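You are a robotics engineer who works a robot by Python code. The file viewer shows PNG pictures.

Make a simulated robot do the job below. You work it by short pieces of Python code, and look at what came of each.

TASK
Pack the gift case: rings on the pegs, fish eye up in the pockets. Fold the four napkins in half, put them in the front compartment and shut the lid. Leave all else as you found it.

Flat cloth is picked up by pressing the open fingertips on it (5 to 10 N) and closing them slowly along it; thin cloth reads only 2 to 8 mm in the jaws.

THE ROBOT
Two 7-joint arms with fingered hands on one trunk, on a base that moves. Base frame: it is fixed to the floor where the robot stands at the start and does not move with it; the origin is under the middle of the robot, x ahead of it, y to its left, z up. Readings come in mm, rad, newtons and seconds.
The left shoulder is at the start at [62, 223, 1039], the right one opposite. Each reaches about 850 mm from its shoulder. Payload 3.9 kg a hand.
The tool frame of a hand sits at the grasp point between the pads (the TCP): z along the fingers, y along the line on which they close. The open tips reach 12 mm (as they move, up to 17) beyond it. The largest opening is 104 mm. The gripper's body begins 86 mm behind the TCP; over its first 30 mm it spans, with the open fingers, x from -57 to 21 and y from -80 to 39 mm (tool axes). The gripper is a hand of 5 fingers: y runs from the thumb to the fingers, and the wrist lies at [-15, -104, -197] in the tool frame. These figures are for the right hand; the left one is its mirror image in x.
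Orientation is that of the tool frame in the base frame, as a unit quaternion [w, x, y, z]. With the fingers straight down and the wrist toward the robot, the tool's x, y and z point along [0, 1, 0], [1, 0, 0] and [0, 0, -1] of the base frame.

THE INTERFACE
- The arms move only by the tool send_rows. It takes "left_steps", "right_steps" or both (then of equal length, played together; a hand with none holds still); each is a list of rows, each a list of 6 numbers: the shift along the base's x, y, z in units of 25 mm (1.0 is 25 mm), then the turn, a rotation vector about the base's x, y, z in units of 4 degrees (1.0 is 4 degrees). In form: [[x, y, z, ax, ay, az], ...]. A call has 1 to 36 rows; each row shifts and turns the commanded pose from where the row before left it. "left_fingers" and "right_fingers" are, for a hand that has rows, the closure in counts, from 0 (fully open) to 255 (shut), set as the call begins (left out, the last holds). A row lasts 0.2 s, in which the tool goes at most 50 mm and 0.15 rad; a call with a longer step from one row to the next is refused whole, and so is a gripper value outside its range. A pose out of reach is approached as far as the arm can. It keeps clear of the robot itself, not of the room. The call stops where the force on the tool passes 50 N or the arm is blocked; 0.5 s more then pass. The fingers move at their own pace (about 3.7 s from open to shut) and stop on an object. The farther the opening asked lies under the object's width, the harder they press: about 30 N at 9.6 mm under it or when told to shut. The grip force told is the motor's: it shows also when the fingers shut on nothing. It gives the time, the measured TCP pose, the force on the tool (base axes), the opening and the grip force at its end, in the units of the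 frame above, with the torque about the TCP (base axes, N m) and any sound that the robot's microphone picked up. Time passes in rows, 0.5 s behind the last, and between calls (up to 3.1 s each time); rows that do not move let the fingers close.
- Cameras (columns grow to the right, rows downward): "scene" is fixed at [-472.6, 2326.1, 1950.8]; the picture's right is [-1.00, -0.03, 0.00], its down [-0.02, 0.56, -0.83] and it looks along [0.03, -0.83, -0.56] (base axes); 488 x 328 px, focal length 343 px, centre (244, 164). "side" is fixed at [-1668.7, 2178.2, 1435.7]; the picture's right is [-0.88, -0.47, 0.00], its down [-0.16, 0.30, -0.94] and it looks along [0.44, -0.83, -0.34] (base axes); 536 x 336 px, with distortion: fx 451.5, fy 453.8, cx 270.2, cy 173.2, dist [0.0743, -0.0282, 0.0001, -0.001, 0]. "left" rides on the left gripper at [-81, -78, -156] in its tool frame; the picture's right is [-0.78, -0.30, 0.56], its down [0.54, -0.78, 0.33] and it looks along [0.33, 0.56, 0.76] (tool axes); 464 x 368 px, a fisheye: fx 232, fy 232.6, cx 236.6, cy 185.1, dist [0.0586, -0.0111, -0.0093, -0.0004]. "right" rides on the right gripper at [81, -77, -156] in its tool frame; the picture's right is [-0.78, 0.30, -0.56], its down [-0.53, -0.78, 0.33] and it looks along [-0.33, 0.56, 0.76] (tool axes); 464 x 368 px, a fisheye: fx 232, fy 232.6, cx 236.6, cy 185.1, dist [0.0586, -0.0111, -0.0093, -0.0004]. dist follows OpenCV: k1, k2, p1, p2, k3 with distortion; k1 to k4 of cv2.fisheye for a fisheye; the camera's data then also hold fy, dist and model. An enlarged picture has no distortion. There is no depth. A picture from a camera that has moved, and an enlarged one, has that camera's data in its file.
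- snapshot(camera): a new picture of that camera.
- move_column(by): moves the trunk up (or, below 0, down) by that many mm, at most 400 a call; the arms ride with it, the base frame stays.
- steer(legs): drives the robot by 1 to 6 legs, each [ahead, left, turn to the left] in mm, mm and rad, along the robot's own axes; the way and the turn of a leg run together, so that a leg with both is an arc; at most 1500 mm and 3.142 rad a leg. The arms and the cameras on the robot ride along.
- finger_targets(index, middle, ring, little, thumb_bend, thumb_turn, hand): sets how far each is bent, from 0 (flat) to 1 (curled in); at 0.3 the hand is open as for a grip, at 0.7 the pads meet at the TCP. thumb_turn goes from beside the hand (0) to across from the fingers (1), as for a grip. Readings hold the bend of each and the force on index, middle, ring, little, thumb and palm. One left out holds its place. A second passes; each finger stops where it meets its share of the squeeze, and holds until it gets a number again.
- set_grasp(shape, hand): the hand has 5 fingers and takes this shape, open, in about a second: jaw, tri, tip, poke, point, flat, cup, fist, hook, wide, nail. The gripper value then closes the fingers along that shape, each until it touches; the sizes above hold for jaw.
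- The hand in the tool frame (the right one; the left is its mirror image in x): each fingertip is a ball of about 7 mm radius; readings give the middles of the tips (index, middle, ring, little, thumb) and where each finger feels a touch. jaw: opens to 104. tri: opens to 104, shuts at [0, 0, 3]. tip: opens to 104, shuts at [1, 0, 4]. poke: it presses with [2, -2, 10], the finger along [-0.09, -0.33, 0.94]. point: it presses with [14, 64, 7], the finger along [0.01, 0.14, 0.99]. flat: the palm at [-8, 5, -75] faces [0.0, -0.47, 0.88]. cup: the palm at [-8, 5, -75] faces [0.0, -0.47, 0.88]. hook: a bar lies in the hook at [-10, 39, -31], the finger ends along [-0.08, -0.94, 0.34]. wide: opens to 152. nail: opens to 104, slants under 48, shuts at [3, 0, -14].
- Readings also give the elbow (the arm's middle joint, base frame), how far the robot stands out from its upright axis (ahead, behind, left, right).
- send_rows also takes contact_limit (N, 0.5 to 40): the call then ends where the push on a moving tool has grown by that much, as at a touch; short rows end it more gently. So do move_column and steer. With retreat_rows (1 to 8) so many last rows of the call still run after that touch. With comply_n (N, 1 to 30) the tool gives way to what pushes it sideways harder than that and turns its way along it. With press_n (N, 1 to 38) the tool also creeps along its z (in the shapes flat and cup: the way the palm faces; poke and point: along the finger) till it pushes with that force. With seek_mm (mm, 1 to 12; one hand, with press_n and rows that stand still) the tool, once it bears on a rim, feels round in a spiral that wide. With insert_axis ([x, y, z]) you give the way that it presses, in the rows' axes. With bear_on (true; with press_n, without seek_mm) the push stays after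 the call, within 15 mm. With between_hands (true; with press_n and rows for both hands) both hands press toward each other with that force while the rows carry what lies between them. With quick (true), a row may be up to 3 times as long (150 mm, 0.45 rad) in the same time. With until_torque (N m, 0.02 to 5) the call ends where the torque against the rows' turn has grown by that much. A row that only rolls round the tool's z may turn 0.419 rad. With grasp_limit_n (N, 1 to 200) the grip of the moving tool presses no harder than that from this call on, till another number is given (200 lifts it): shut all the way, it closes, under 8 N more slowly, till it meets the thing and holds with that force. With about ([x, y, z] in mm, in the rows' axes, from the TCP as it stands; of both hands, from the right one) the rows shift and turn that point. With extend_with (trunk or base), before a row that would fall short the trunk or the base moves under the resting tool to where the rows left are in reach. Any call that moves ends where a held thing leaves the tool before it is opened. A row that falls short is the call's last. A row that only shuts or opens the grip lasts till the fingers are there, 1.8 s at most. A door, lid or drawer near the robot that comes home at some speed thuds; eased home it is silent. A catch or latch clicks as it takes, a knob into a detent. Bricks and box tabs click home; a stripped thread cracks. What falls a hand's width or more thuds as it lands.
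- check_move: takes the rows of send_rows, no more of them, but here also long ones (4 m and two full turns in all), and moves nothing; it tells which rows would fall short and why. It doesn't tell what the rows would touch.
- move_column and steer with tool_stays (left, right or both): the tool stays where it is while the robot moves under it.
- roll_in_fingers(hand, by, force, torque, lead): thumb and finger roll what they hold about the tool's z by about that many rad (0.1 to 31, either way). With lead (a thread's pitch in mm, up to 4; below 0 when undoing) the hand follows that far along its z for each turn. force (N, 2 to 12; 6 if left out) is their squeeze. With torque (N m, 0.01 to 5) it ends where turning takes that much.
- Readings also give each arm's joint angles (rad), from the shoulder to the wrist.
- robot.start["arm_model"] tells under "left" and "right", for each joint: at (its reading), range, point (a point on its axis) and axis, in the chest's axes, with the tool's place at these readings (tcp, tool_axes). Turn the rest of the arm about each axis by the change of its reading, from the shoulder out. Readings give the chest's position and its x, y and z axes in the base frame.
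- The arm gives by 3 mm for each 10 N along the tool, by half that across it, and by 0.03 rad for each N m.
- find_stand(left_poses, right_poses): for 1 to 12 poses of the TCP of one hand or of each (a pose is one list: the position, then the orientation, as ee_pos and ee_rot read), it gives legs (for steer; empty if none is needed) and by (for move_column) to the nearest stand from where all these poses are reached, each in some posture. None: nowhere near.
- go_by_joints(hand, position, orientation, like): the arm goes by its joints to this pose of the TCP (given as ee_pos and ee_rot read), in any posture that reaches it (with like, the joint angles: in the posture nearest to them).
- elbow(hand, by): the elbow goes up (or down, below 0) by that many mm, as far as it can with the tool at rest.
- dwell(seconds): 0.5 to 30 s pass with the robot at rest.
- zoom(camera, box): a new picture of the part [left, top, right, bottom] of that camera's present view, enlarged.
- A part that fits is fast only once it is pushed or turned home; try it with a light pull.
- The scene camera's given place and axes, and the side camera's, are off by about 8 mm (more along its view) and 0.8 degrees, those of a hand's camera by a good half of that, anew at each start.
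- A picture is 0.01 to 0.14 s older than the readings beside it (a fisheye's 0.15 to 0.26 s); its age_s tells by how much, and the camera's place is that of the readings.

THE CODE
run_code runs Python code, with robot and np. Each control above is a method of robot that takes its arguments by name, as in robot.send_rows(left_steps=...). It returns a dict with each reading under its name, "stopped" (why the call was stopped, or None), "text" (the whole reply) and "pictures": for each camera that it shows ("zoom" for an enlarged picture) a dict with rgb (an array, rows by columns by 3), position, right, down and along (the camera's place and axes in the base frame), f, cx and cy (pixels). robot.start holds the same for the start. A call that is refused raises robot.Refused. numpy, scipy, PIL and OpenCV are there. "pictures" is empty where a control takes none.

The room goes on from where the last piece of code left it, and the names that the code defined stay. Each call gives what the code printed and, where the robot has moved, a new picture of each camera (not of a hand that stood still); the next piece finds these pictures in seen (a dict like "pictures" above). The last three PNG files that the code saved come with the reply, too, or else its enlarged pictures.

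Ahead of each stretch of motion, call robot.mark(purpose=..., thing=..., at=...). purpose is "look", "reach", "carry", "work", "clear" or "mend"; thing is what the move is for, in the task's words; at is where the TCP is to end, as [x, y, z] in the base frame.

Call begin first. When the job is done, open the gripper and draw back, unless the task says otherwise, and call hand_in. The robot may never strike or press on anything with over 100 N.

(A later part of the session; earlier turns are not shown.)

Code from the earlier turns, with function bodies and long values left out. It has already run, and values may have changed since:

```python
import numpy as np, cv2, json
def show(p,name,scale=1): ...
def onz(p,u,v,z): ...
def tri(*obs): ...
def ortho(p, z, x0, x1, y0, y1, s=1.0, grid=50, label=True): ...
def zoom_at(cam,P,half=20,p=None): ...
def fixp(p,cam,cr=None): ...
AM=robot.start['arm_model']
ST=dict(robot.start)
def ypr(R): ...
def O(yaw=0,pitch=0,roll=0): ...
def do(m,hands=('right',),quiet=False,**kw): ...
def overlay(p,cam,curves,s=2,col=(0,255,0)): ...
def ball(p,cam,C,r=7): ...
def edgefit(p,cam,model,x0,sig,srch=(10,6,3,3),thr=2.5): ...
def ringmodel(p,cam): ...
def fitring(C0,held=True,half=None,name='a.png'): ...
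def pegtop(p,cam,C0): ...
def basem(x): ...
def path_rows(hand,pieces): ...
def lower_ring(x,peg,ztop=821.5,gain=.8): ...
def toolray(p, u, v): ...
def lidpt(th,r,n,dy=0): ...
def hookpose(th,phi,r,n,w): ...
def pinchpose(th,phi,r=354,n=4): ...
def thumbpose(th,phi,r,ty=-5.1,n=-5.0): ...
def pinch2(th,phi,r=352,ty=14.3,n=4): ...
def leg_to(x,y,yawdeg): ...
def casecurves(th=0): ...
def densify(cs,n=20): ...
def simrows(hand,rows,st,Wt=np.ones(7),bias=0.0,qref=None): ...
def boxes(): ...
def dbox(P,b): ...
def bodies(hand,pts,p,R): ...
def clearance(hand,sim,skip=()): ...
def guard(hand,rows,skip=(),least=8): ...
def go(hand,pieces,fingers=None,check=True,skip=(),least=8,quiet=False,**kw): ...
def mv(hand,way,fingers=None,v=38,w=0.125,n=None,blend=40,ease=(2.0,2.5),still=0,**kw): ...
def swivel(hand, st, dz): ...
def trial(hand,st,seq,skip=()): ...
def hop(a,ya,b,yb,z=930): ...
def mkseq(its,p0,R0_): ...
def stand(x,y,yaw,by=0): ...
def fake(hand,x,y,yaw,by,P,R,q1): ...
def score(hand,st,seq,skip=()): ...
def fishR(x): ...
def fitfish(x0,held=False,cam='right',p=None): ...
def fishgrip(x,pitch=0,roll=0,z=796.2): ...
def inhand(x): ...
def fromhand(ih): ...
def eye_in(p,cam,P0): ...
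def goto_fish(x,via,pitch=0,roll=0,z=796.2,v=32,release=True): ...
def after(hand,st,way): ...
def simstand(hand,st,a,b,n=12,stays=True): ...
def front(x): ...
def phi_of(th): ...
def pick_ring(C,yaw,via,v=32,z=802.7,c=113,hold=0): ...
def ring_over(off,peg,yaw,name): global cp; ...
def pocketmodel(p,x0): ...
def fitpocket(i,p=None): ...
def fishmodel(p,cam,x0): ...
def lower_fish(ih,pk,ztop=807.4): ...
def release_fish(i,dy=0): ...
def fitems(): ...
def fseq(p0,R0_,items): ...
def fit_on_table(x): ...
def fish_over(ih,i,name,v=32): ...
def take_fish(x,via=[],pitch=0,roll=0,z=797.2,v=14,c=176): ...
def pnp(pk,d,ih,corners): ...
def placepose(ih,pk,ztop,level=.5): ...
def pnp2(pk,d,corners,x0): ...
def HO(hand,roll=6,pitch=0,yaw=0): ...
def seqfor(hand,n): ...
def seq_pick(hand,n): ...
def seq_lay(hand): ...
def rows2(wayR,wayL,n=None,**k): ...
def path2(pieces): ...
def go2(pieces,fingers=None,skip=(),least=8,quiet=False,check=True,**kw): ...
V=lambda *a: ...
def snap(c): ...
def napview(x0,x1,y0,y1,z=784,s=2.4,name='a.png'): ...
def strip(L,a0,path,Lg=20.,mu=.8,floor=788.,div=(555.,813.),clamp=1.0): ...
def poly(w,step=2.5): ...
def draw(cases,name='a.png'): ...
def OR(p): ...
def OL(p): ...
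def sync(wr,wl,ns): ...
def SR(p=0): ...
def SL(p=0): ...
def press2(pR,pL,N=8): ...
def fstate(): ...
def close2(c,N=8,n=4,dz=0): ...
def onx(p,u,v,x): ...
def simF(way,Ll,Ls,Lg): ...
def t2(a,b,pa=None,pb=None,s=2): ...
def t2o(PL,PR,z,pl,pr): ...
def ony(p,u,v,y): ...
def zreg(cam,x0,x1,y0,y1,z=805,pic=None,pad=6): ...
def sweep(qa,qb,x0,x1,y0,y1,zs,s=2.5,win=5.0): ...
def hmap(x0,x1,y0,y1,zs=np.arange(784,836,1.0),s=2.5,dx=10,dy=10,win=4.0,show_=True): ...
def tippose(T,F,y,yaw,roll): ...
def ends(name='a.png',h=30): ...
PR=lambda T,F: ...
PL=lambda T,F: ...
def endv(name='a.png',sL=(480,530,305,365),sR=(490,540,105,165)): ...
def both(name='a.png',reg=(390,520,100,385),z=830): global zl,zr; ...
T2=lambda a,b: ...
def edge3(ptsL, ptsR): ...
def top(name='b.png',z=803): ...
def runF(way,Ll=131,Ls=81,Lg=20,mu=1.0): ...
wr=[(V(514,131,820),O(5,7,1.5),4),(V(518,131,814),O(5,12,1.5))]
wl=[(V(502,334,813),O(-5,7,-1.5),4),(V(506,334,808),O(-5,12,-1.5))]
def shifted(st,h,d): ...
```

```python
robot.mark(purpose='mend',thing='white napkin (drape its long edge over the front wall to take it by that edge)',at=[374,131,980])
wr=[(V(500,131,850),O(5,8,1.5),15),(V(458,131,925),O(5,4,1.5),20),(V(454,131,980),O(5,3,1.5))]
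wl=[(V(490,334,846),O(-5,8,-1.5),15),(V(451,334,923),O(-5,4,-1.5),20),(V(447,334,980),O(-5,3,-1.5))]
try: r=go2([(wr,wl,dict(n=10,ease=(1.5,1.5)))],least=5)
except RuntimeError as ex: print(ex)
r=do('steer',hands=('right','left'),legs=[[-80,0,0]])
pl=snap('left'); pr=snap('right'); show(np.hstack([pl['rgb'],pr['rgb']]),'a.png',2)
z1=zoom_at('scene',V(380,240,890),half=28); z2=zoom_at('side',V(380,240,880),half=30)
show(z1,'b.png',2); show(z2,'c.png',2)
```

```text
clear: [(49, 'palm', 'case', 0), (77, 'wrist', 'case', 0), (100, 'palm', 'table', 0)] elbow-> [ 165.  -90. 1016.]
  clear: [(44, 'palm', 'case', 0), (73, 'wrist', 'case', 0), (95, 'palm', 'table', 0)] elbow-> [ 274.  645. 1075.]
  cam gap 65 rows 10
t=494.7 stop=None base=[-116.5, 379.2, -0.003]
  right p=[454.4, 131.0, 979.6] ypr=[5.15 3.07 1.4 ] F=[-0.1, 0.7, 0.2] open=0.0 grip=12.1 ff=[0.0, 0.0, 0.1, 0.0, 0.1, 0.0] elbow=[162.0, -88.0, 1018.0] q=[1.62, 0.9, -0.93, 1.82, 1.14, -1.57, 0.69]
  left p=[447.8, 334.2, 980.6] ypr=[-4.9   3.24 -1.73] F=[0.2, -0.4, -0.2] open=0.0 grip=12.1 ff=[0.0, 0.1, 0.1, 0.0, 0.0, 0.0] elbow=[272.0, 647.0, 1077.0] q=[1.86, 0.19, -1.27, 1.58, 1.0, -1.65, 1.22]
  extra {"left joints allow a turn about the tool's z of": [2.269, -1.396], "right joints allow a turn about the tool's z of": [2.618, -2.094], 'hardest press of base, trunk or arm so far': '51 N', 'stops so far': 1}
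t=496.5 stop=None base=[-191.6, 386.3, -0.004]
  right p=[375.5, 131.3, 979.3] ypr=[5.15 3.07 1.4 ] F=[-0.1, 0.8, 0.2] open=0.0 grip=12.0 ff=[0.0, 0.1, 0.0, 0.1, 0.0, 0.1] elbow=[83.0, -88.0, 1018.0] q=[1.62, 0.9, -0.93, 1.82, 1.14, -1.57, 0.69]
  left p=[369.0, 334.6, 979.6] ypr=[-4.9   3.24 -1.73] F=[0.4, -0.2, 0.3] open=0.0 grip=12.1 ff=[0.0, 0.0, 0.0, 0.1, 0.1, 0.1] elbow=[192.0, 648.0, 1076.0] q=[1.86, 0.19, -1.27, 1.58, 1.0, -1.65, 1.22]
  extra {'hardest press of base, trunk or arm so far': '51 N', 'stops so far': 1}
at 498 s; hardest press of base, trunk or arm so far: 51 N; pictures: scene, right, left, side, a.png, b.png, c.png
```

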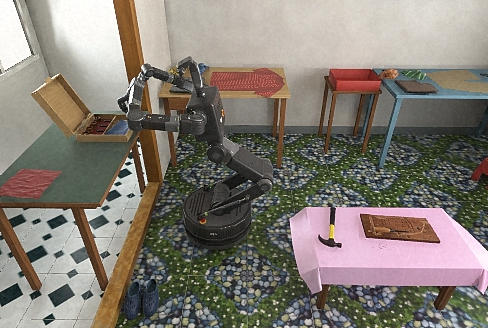

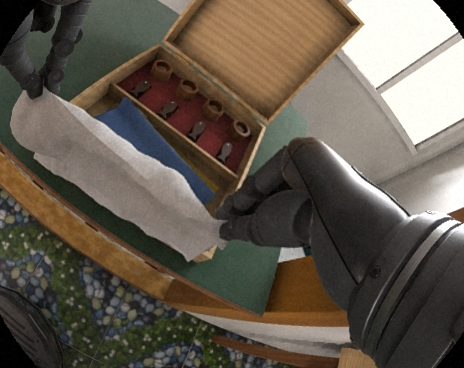

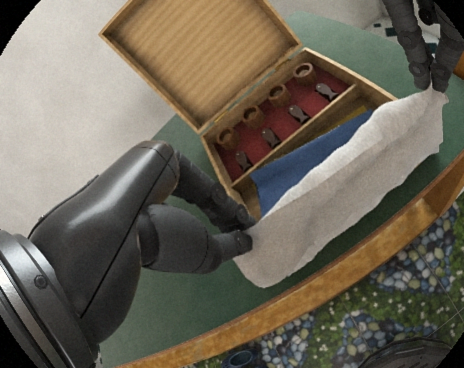

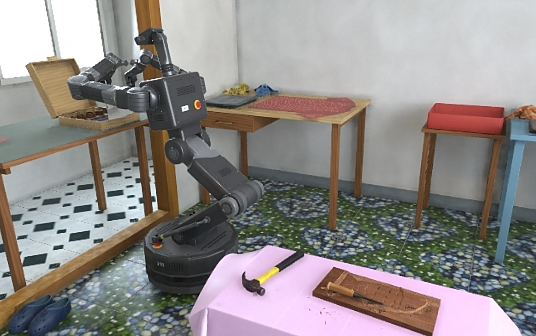

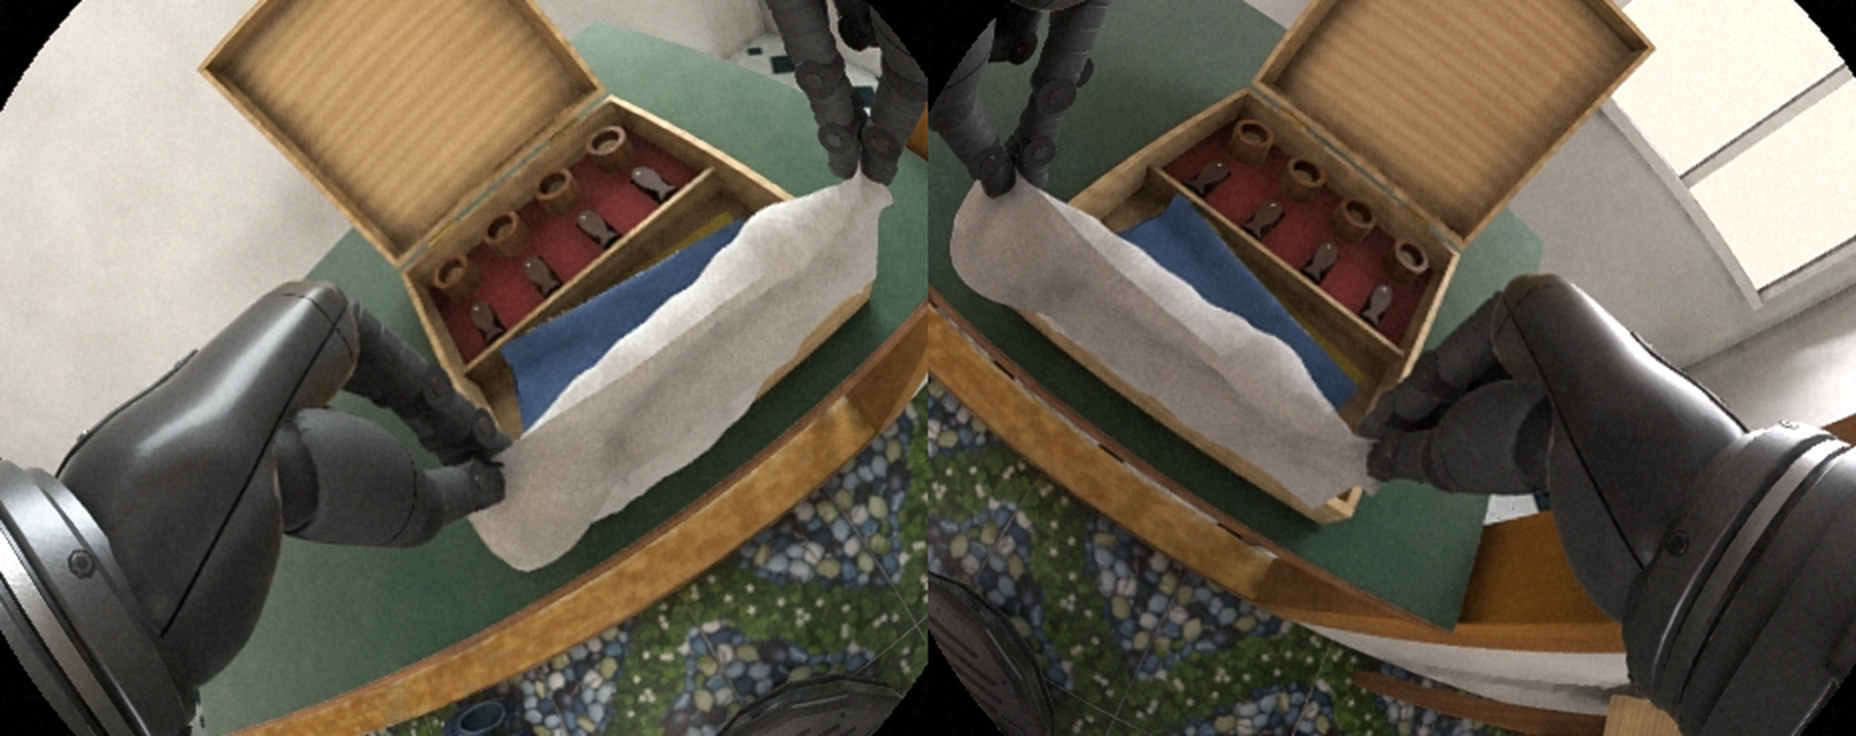

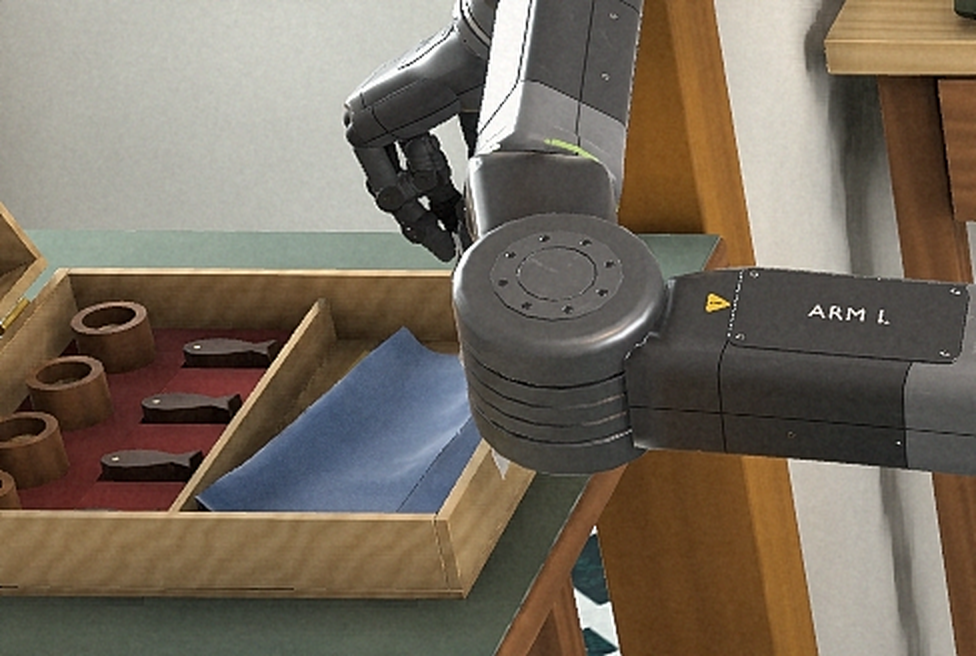

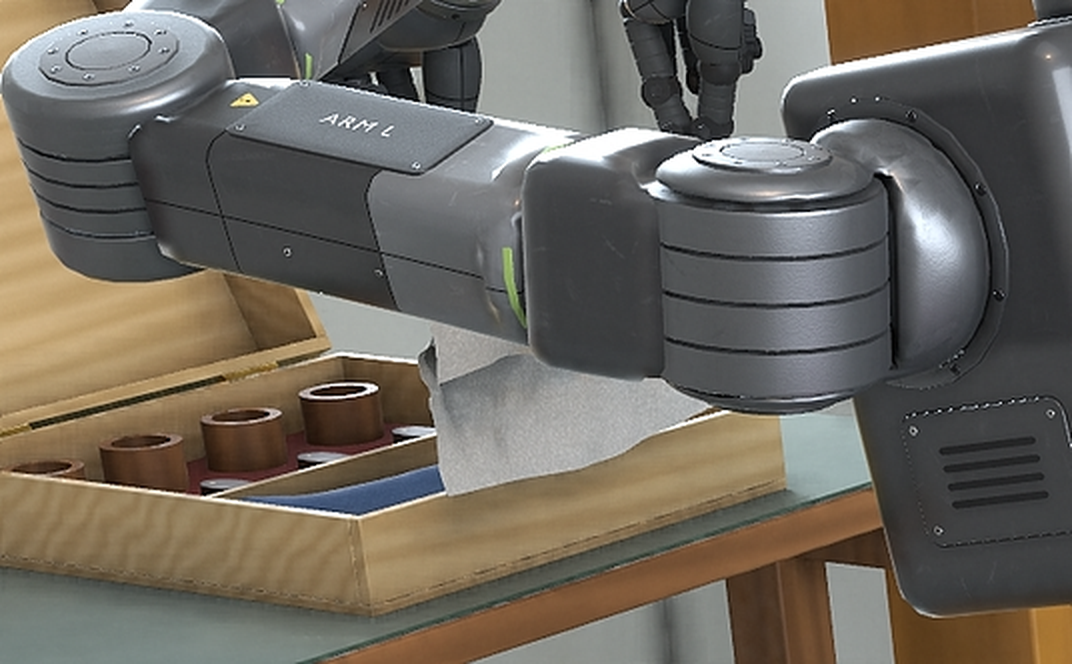

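```python
q1,q2=fixp(z1,'scene'),fixp(z2,'side')
print('far-left',tri((q1,503/2,478/2),(q2,448/2,496/2)))
for x in (350,360,370): print(x,'near-left',onx(q2,440/2,383/2,x),'far mid',onx(q2,610/2,460/2,x),'far r',onx(q2,712/2,407/2,x))
ql,qr=fixp(pl,'left'),fixp(pr,'right')
print('rim corner FR',onz(qr,(1315-928)/2,521/2,830.6),onz(q2,780/2,415/2,830.6),' FL',tri((q1,448/2,516/2),(q2,360/2,518/2)))
print('divider R',T2((712,170),(1400,352)),' L',T2((465,370),(1150,168)))
show(np.hstack([ortho(q,830.6,340,600,50,420,s=2.4,grid=25) for q in(ql,qr)]),'a.png')
```

```text
far-left (array([363.87, 351.6 , 836.22]), [0.6, 0.6])
350 near-left [350.   358.79 899.19] far mid [350.   250.23 836.11] far r [350.   171.91 849.42]
360 near-left [360.   349.78 896.53] far mid [360.   240.68 833.14] far r [360.   161.97 846.51]
370 near-left [370.   340.76 893.87] far mid [370.   231.13 830.17] far r [370.   152.04 843.61]
rim corner FR [377.29 100.23 830.6 ] [364.21 106.96 830.6 ]  FL (array([383.34, 392.57, 832.54]), [0.6, 0.6])
divider R (array([561.49,  95.31, 818.3 ]), [0.1, 0.1])  L (array([550.5 , 381.92, 819.77]), [1.8, 1.8])
at 498 s; hardest press of base, trunk or arm so far: 51 N; pictures: a.png
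```

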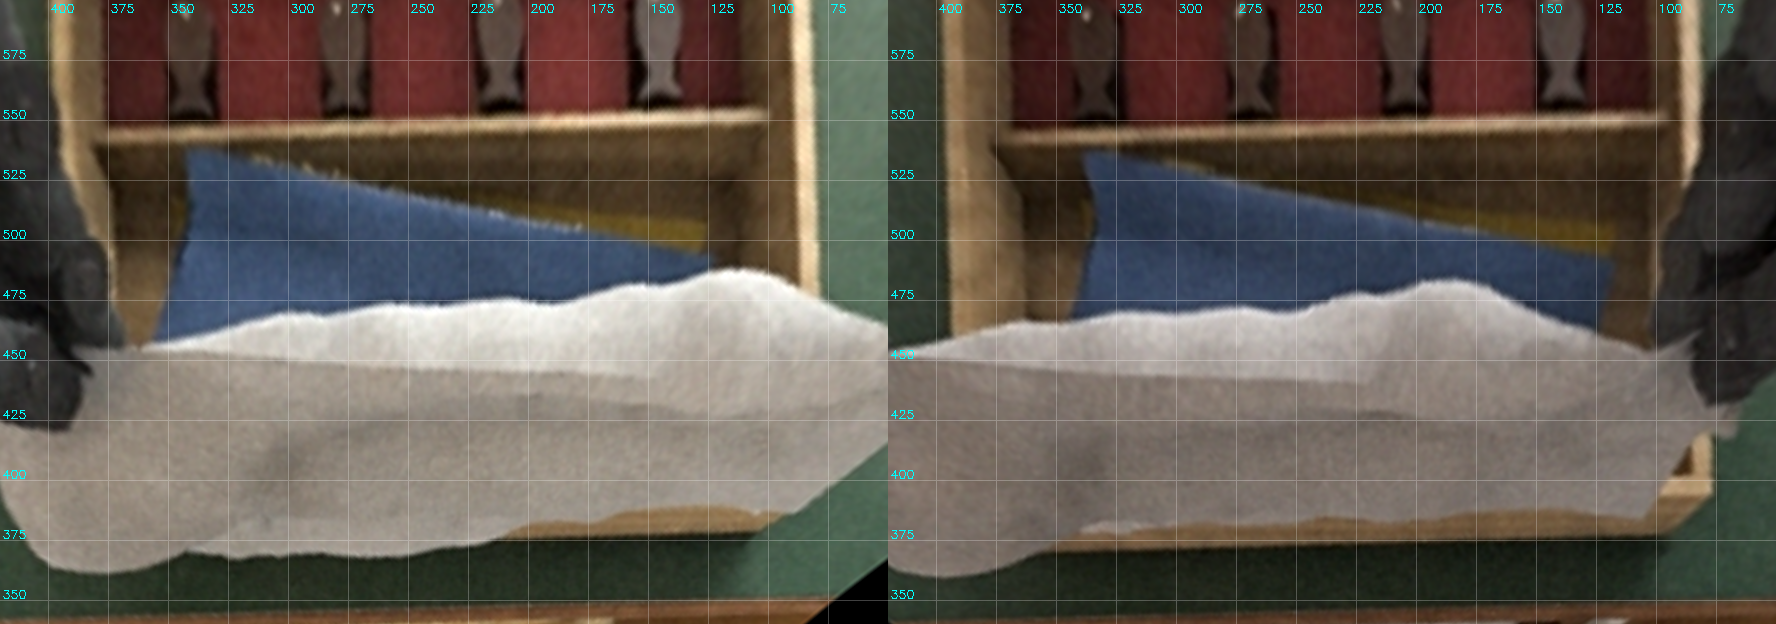

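```python
def arc(cx,r,y,R,phis): return [(V(cx+r*np.sin(np.radians(p)),y,831+r*np.cos(np.radians(p))),R,15) for p in phis]
wr=[(V(378,133,942),O(5,3,1.5),12)]+arc(391,105,134,O(5,2,1.5),(8,32,52))+[(V(470,134,824),O(5,0,1.5))]
wl=[(V(371,336,949),O(-5,3,-1.5),12)]+arc(384.5,112,337,O(-5,2,-1.5),(8,32,52))+[(V(468,337,820),O(-5,0,-1.5))]
robot.mark(purpose='mend',thing='white napkin (drape its long edge over the front wall)',at=[470,134,824])
try: r=go2([(wr,wl,dict(n=15,ease=(1.5,2)))],least=5)
except RuntimeError as ex: print(ex)
pl=snap('left'); pr=snap('right'); show(np.hstack([pl['rgb'],pr['rgb']]),'a.png',2)
z1=zoom_at('scene',V(400,260,830),half=20); z2=zoom_at('side',V(390,240,830),half=22)
show(z1,'b.png',2); show(z2,'c.png',2)
```

```text
clear: [(51, 'palm', 'case', 14), (98, 'wrist', 'case', 14), (102, 'palm', 'table', 14)] elbow-> [114. -49. 957.]
  clear: [(47, 'palm', 'case', 14), (94, 'wrist', 'case', 14), (98, 'palm', 'table', 14)] elbow-> [198. 618. 996.]
  cam gap 64 rows 15
t=501.1 stop=None base=[-191.6, 386.3, -0.004]
  right p=[469.9, 134.2, 824.3] ypr=[4.94 0.14 1.37] F=[-0.2, 0.6, 0.5] open=0.0 grip=12.6 ff=[0.0, 0.0, 0.0, 0.0, 0.0, 0.1] elbow=[111.0, -47.0, 958.0] q=[1.41, 0.73, -1.05, 1.45, 0.96, -1.23, 0.55]
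  left p=[467.7, 337.0, 820.1] ypr=[-4.94  0.06 -1.46] F=[0.4, 0.1, 0.4] open=0.0 grip=12.2 ff=[0.0, 0.0, 0.1, 0.0, 0.0, 0.0] elbow=[195.0, 619.0, 994.0] q=[1.61, 0.1, -1.39, 1.17, 0.84, -1.28, 1.03]
  extra {"left joints allow a turn about the tool's z of": [1.396, -1.047], "right joints allow a turn about the tool's z of": [1.92, -1.396], 'hardest press of base, trunk or arm so far': '51 N', 'stops so far': 1}
at 501 s; hardest press of base, trunk or arm so far: 51 N; pictures: scene, right, left, side, a.png, b.png, c.png
```

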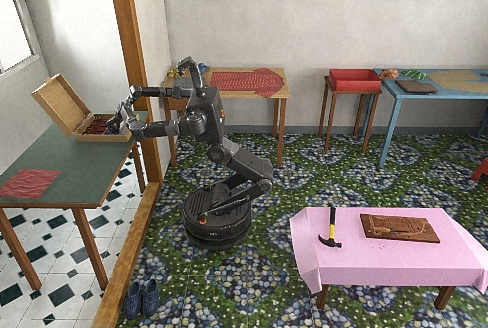

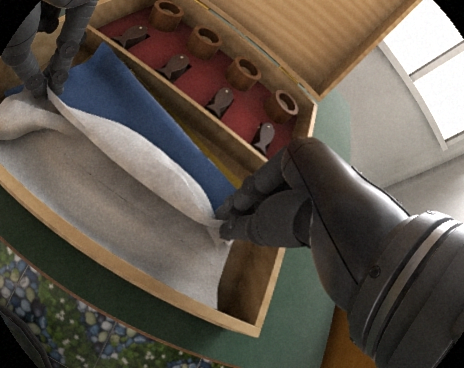

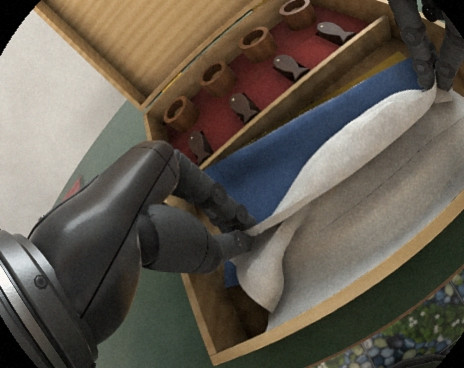

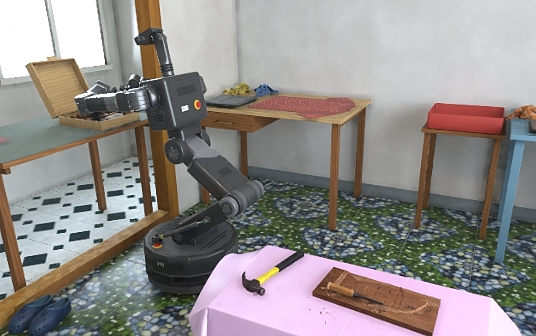

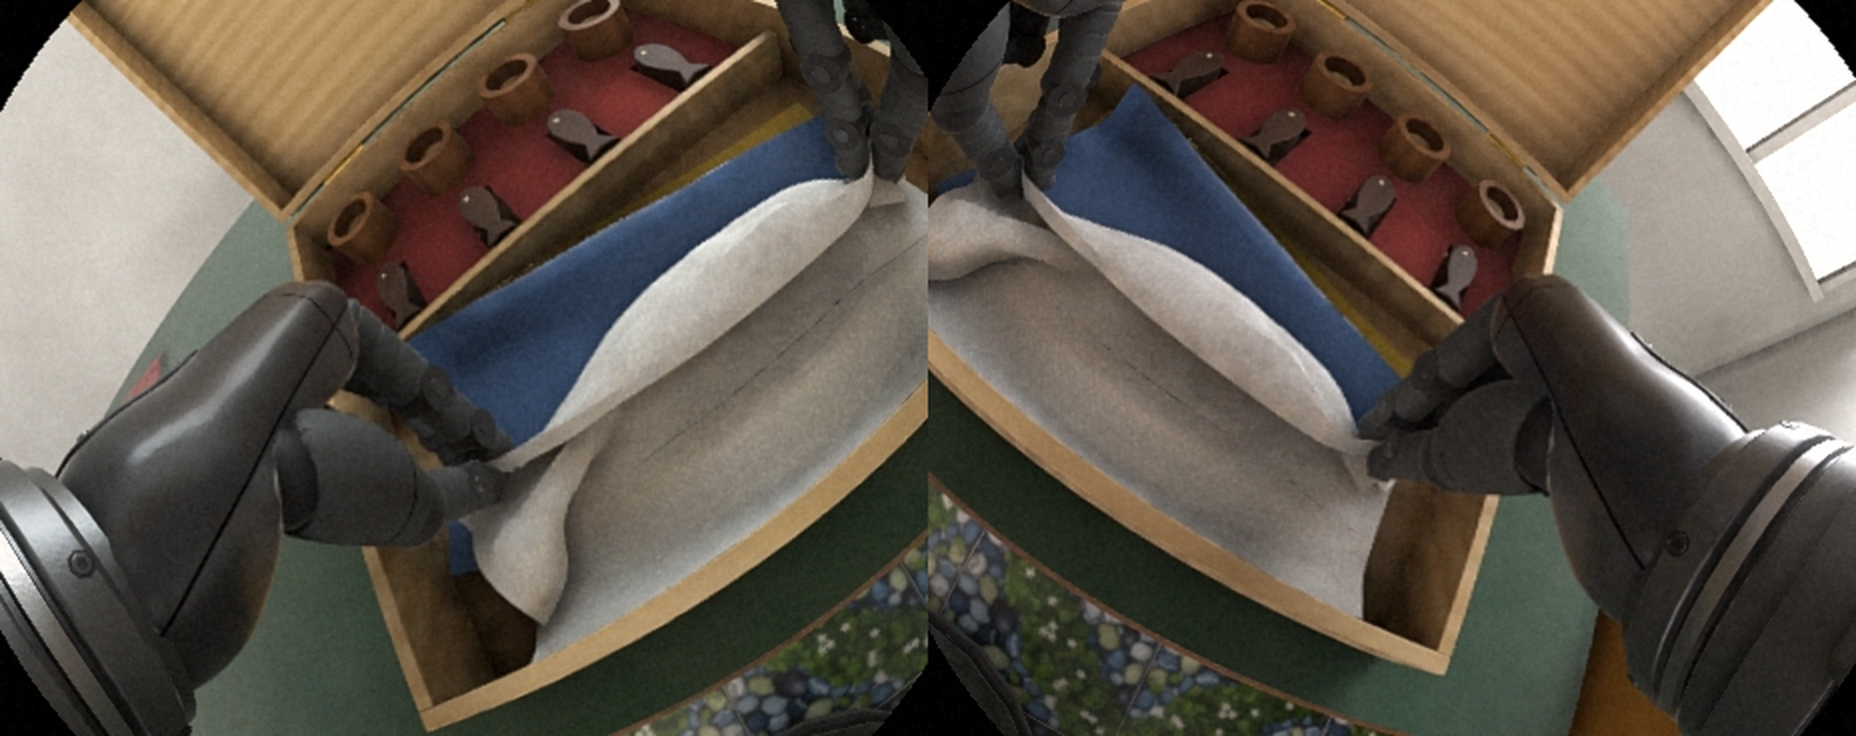

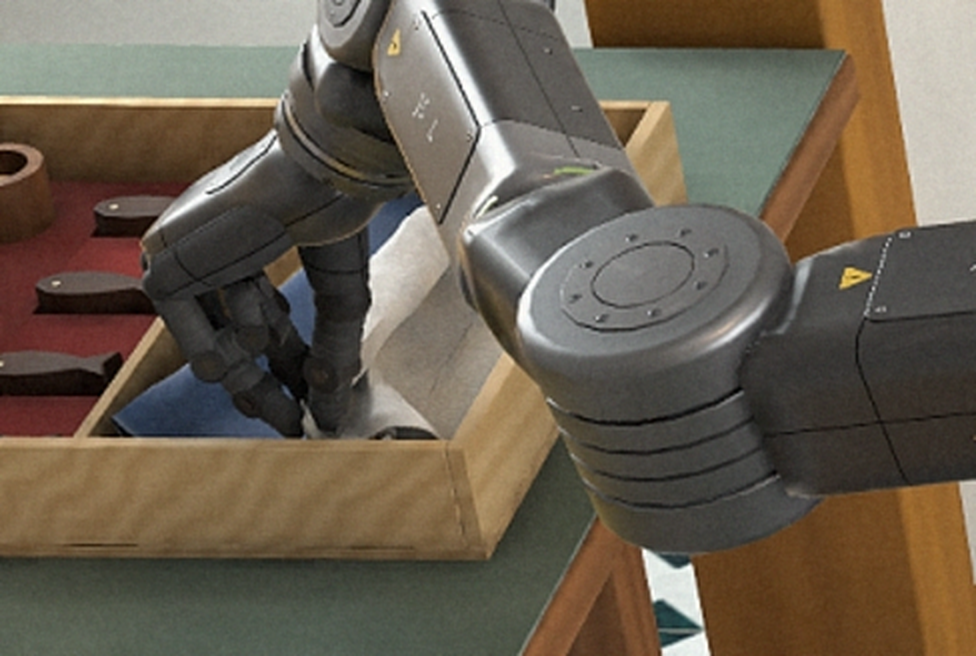

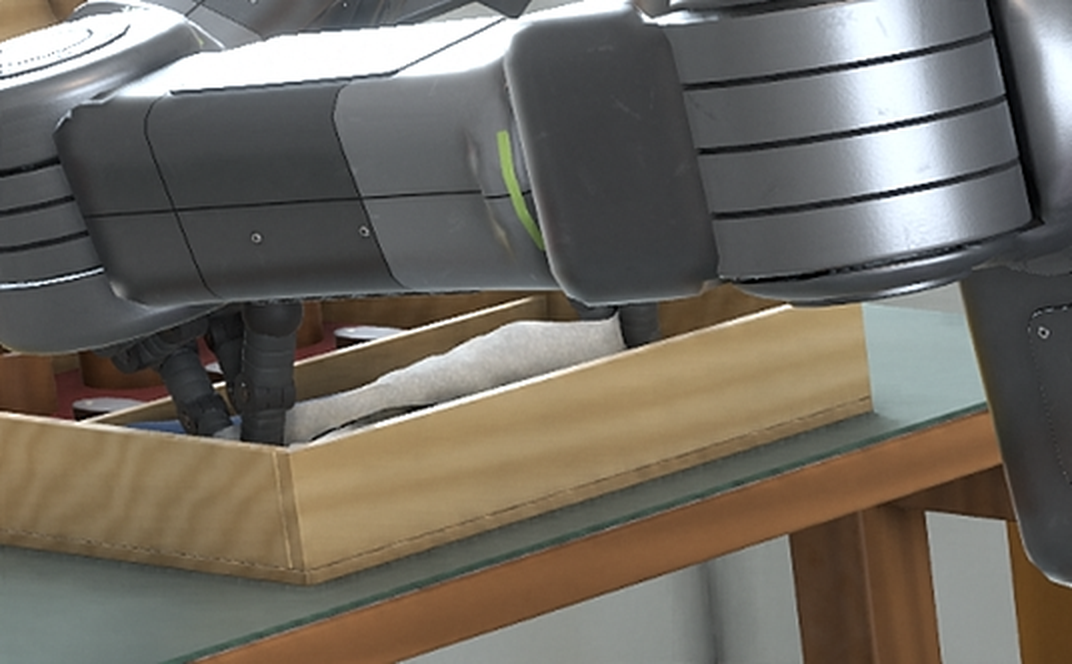

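```python
robot.mark(purpose='mend',thing='white napkin (to the table edge, to take it by one edge)',at=[330,480,990])
wr=[(V(450,134,900),O(5,2,1.5),20),(V(425,138,990),O(5,3,1.5))]
wl=[(V(446,337,898),O(-5,2,-1.5),20),(V(419,341,992),O(-5,3,-1.5))]
try: r=go2([(wr,wl,dict(n=9,ease=(1.5,1.5)))],least=5)
except RuntimeError as ex: print(ex)
r=do('steer',hands=('right','left'),legs=[[0,215,0]])
wr=[(V(335,480,975),O(5,3,1.5))]; wl=[(V(329,683,979),O(-5,3,-1.5))]
try: r=go2([(wr,wl,dict(v=30,ease=(1.5,2)))],least=5)
except RuntimeError as ex: print(ex)
pl=snap('left'); pr=snap('right'); show(np.hstack([pl['rgb'],pr['rgb']]),'a.png',2)
z1=zoom_at('scene',V(330,580,880),half=34); z2=zoom_at('side',V(330,580,880),half=36)
show(z1,'b.png',2); show(z2,'c.png',2)
```

```text
clear: [(59, 'palm', 'case', 0), (105, 'wrist', 'case', 0), (110, 'palm', 'table', 0)] elbow-> [ 117.  -61. 1023.]
  clear: [(55, 'palm', 'case', 0), (102, 'wrist', 'case', 0), (106, 'palm', 'table', 0)] elbow-> [ 197.  633. 1079.]
  cam gap 63 rows 9
t=503.3 stop=None base=[-191.6, 386.3, -0.004]
  right p=[424.8, 137.6, 990.3] ypr=[4.67 2.82 1.51] F=[-0.2, 0.9, 0.3] open=0.0 grip=12.3 ff=[0.1, 0.0, 0.1, 0.0, 0.0, 0.0] elbow=[114.0, -59.0, 1025.0] q=[1.67, 0.78, -0.95, 1.6, 1.1, -1.55, 0.6]
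  left p=[418.4, 341.0, 993.1] ypr=[-4.91  2.73 -1.26] F=[0.1, -0.1, 0.1] open=0.0 grip=11.7 ff=[0.0, 0.1, 0.0, 0.1, 0.0, 0.0] elbow=[193.0, 634.0, 1083.0] q=[1.88, 0.15, -1.26, 1.36, 1.01, -1.57, 1.05]
  extra {"left joints allow a turn about the tool's z of": [1.745, -1.222], "right joints allow a turn about the tool's z of": [2.269, -1.745], 'hardest press of base, trunk or arm so far': '51 N', 'stops so far': 1}
t=505.5 stop=None base=[-196.1, 600.6, -0.004]
  right p=[425.0, 354.8, 990.4] ypr=[4.67 2.81 1.35] F=[-0.3, 1.0, 0.7] open=0.0 grip=12.4 ff=[0.1, 0.0, 0.1, 0.0, 0.0, 0.0] elbow=[113.0, 158.0, 1026.0] q=[1.67, 0.78, -0.95, 1.6, 1.1, -1.55, 0.6]
  left p=[419.6, 558.4, 992.8] ypr=[-4.99  3.06 -1.41] F=[0.6, -0.4, -0.1] open=0.0 grip=11.4 ff=[0.0, 0.0, 0.0, 0.1, 0.0, 0.1] elbow=[195.0, 852.0, 1082.0] q=[1.88, 0.15, -1.26, 1.37, 1.0, -1.57, 1.06]
  extra {'hardest press of base, trunk or arm so far': '51 N', 'stops so far': 1}
  clear: [(208, 'palm', 'case', 4), (237, 'elbow', 'case', 6), (248, 'elbow', 'table', 6)] elbow-> [ 146.  196. 1020.]
  clear: [(253, 'elbow', 'table', 3), (258, 'palm', 'table', 6), (265, 'upper', 'table', 3)] elbow-> [ 156.  988. 1057.]
  cam gap 65 rows 7
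t=508.1 stop=None base=[-196.1, 600.7, -0.004]
  right p=[334.9, 479.2, 974.7] ypr=[4.99 2.82 1.5 ] F=[-0.3, 1.1, 0.6] open=0.0 grip=12.5 ff=[0.0, 0.1, 0.1, 0.1, 0.1, 0.1] elbow=[143.0, 197.0, 1019.0] q=[1.66, 0.63, -0.99, 1.97, 1.04, -1.75, 1.03]
  left p=[328.6, 682.8, 979.1] ypr=[-4.99  3.06 -1.41] F=[0.6, -0.6, -0.2] open=0.0 grip=12.1 ff=[0.0, 0.0, 0.1, 0.0, 0.0, 0.0] elbow=[154.0, 987.0, 1058.0] q=[1.81, 0.59, -1.18, 1.96, 1.1, -1.7, 1.18]
  extra {"left joints allow a turn about the tool's z of": [3.491, -2.443], "right joints allow a turn about the tool's z of": [2.443, -3.491], 'hardest press of base, trunk or arm so far': '51 N', 'stops so far': 1}
at 509 s; hardest press of base, trunk or arm so far: 51 N; pictures: scene, right, left, side, a.png, b.png, c.png
```

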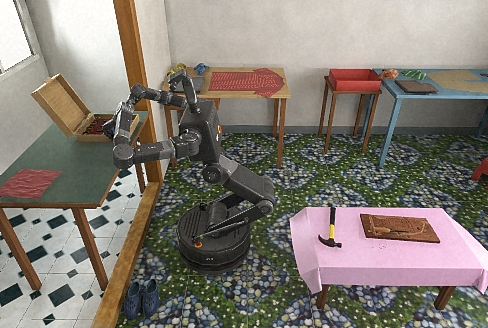

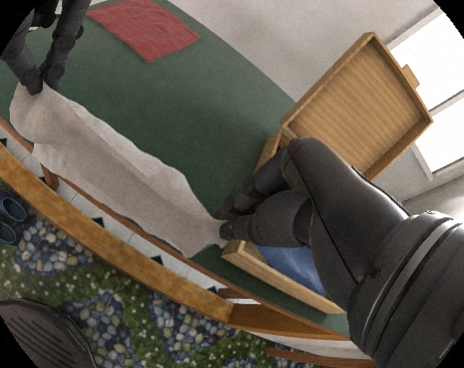

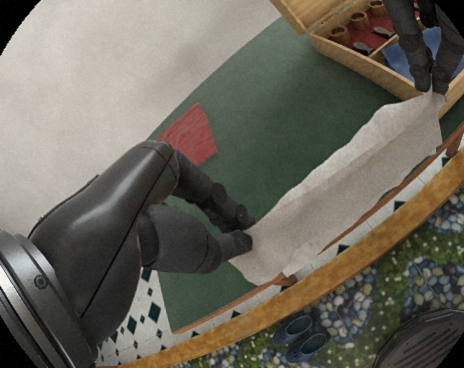

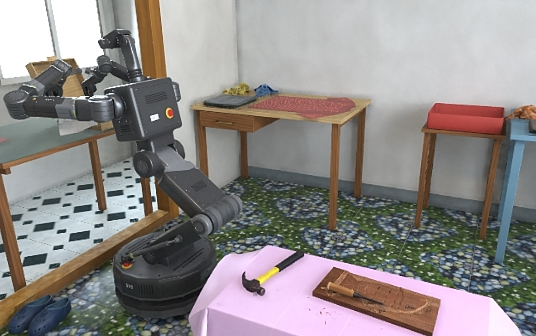

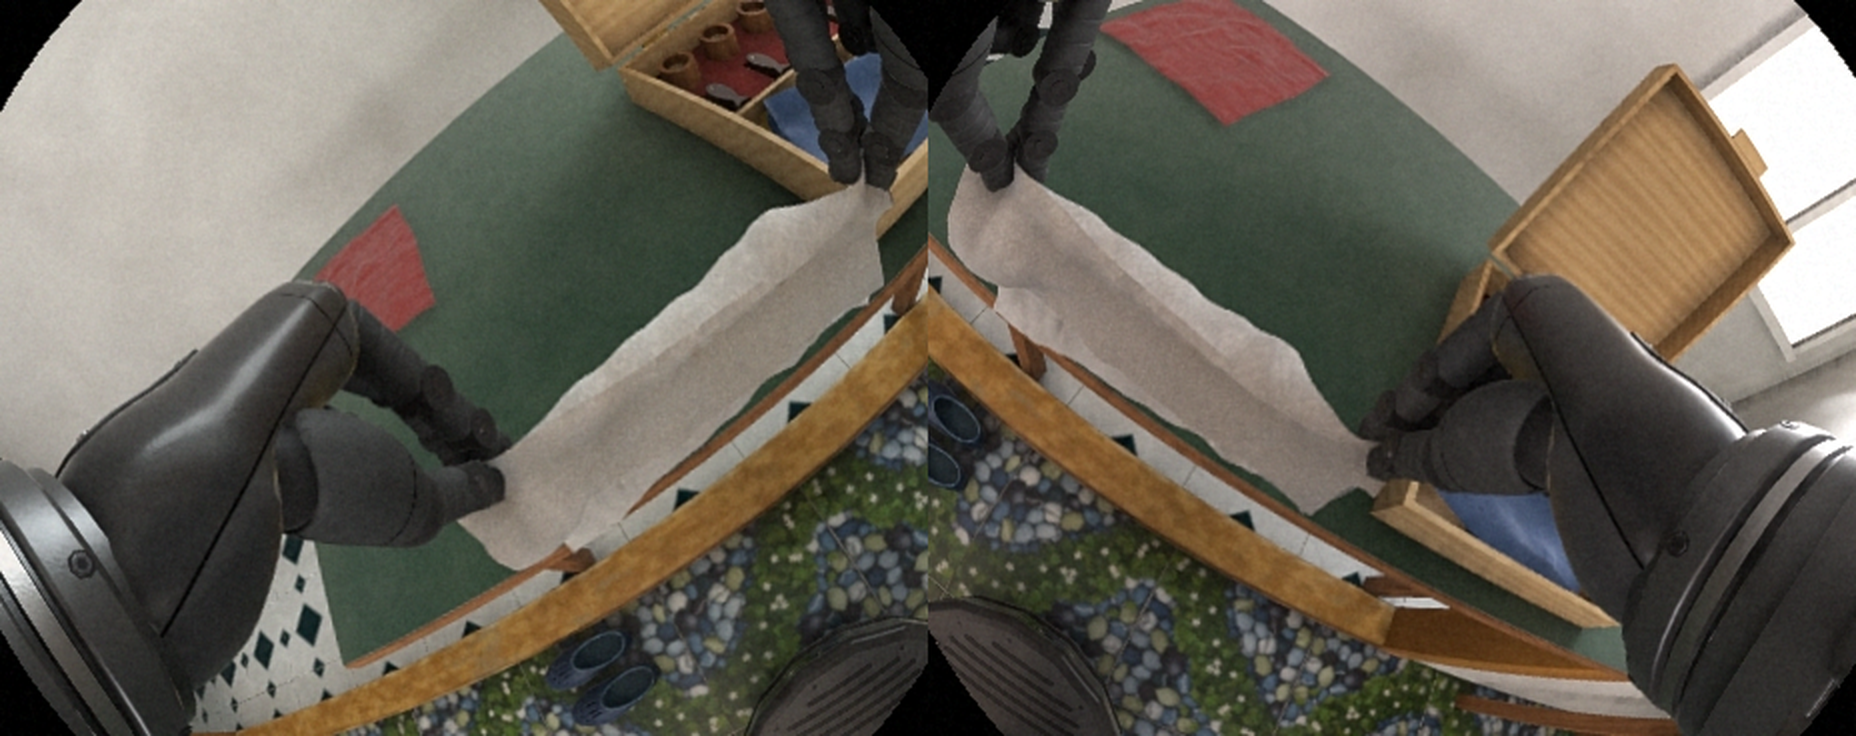

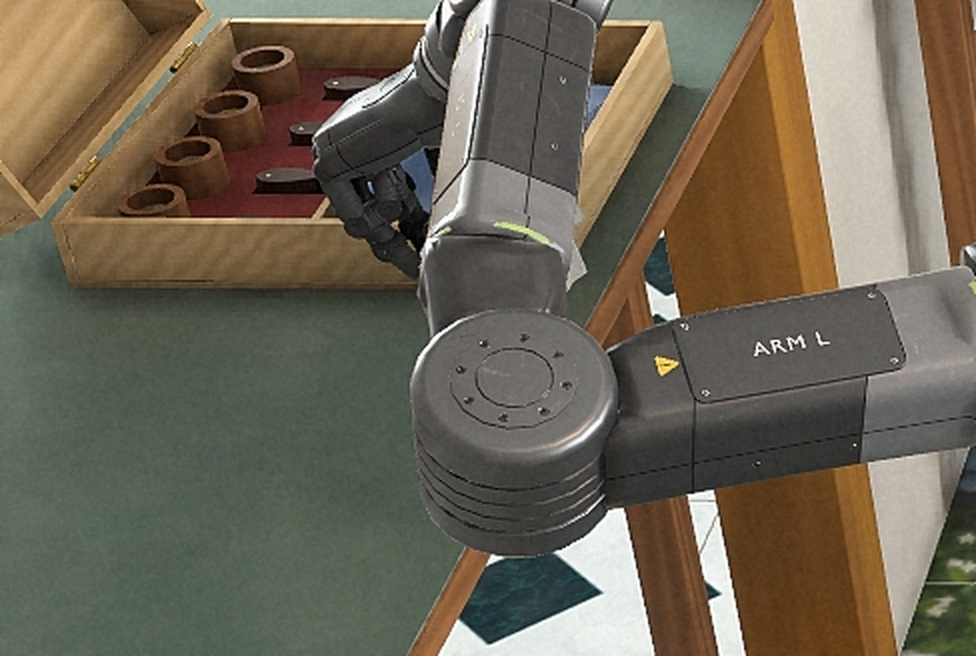

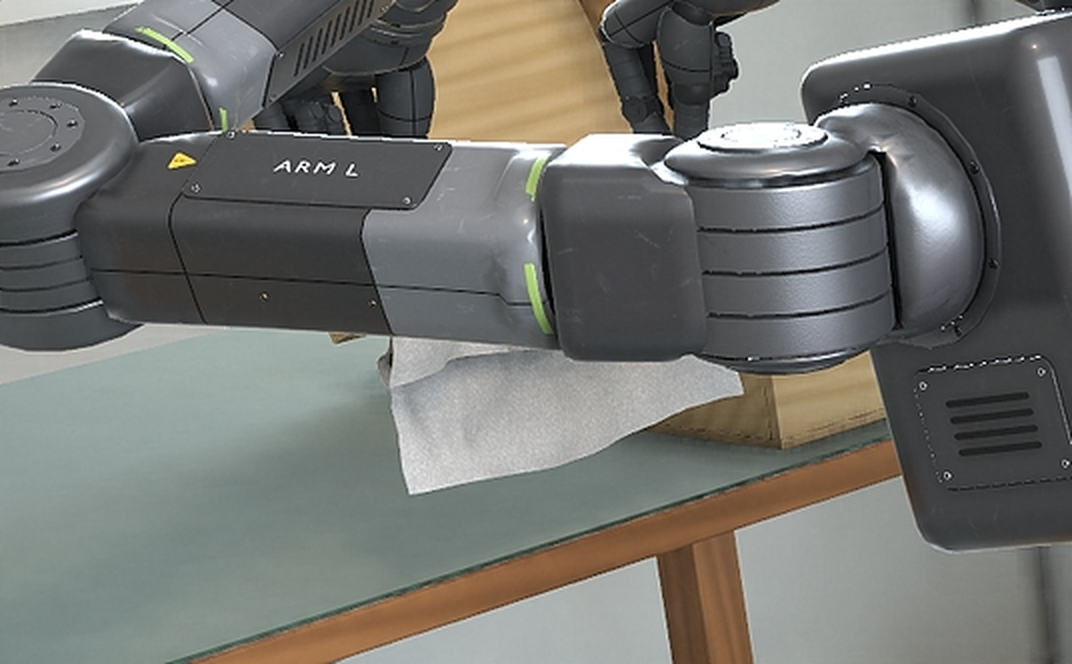

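```python
q1,q2=fixp(z1,'scene'),fixp(z2,'side'); ql,qr=fixp(pl,'left'),fixp(pr,'right')
print('far-left',T2((565,546),(994,311)),tri((ql,565/2,546/2),(q2,409/2,494/2)))
print('far-right',tri((ql,868/2,306/2),(q2,743/2,394/2)))
print('table edge',[onz(ql,u/2,v/2,780).round(1) for u,v in((345,664),(450,615),(700,458),(880,293))],[onz(qr,(u-928)/2,v/2,780).round(1) for u,v in((940,238),(1100,378),(1280,505),(1500,625))])
print([onz(q2,u/2,v/2,780).round(1) for u,v in((200,652),(500,560),(880,437))])
show(np.hstack([ortho(q,780,280,480,380,780,s=2.3,grid=25) for q in(ql,qr)]),'a.png')
print(ST['stands out'])
```

```text
far-left (array([326.6 , 720.12, 812.75]), [3.9, 3.9]) (array([321.5 , 709.69, 837.57]), [3.2, 3.2])
far-right (array([332.05, 461.75, 835.92]), [0.1, 0.1])
table edge [array([ 335. , 1002.1,  780. ]), array([335.4, 855. , 780. ]), array([339.6, 608.8, 780. ]), array([350.1, 416.4, 780. ])] [array([342.3, 828.4, 780. ]), array([346. , 634.7, 780. ]), array([347. , 465.3, 780. ]), array([350.5, 212. , 780. ])]
[array([334.6, 837.3, 780. ]), array([336. , 644.6, 780. ]), array([350.3, 345. , 780. ])]
[570.0, 430.0, 460.0, 480.0]
at 509 s; hardest press of base, trunk or arm so far: 51 N; pictures: a.png
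```

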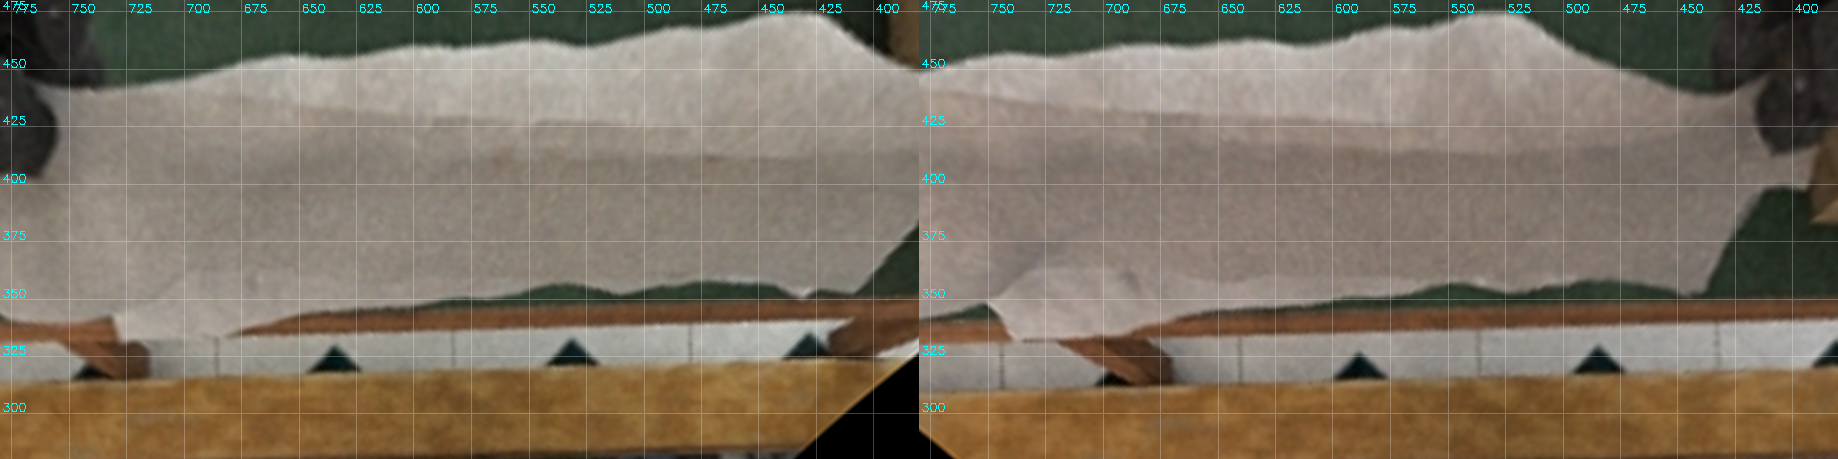

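```python
def arc2(cx,cz,r,y,R,phis): return [(V(cx+r*np.sin(np.radians(p)),y,cz+r*np.cos(np.radians(p))),R,15) for p in phis]
wr=[(V(335,480,880),O(5,3,1.5),15)]+arc2(348,780,92,480,O(5,2,1.5),(15,42,62))+[(V(433,480,807),O(5,0,1.5))]
wl=[(V(329,683,885),O(-5,3,-1.5),15)]+arc2(342,780,97,683,O(-5,2,-1.5),(15,42,62))+[(V(432,683,807),O(-5,0,-1.5))]
robot.mark(purpose='mend',thing='white napkin (lay it with one edge over the table edge)',at=[433,480,807])
try: r=go2([(wr,wl,dict(n=14,ease=(1.5,2)))],least=5)
except RuntimeError as ex: print(ex)
pl=snap('left'); pr=snap('right'); show(np.hstack([pl['rgb'],pr['rgb']]),'a.png',2)
z1=zoom_at('scene',V(380,600,790),half=24); z2=zoom_at('side',V(360,580,790),half=28)
show(z1,'b.png',2); show(z2,'c.png',2)
```

```text
clear: [(52, 'palm', 'case', 13), (85, 'palm', 'table', 13), (96, 'wrist', 'case', 13)] elbow-> [145. 219. 944.]
  clear: [(85, 'palm', 'table', 13), (132, 'wrist', 'table', 13), (167, 'cam', 'table', 13)] elbow-> [163. 964. 975.]
  cam gap 64 rows 14
t=511.8 stop=None base=[-196.1, 600.7, -0.004]
  right p=[433.0, 480.3, 807.0] ypr=[5.1  0.23 1.61] F=[-0.4, 0.4, 0.4] open=0.0 grip=11.7 ff=[0.0, 0.1, 0.0, 0.0, 0.0, 0.0] elbow=[142.0, 219.0, 946.0] q=[1.41, 0.55, -1.17, 1.61, 0.8, -1.34, 0.88]
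  left p=[431.7, 682.7, 806.8] ypr=[-5.19 -0.01 -1.54] F=[0.3, 0.2, 0.2] open=0.0 grip=11.9 ff=[0.0, 0.1, 0.0, 0.0, 0.0, 0.0] elbow=[161.0, 964.0, 975.0] q=[1.53, 0.51, -1.35, 1.59, 0.85, -1.3, 1.01]
  extra {"left joints allow a turn about the tool's z of": [1.92, -1.92], "right joints allow a turn about the tool's z of": [2.094, -1.92], 'hardest press of base, trunk or arm so far': '51 N', 'stops so far': 1}
at 512 s; hardest press of base, trunk or arm so far: 51 N; pictures: scene, right, left, side, a.png, b.png, c.png
```

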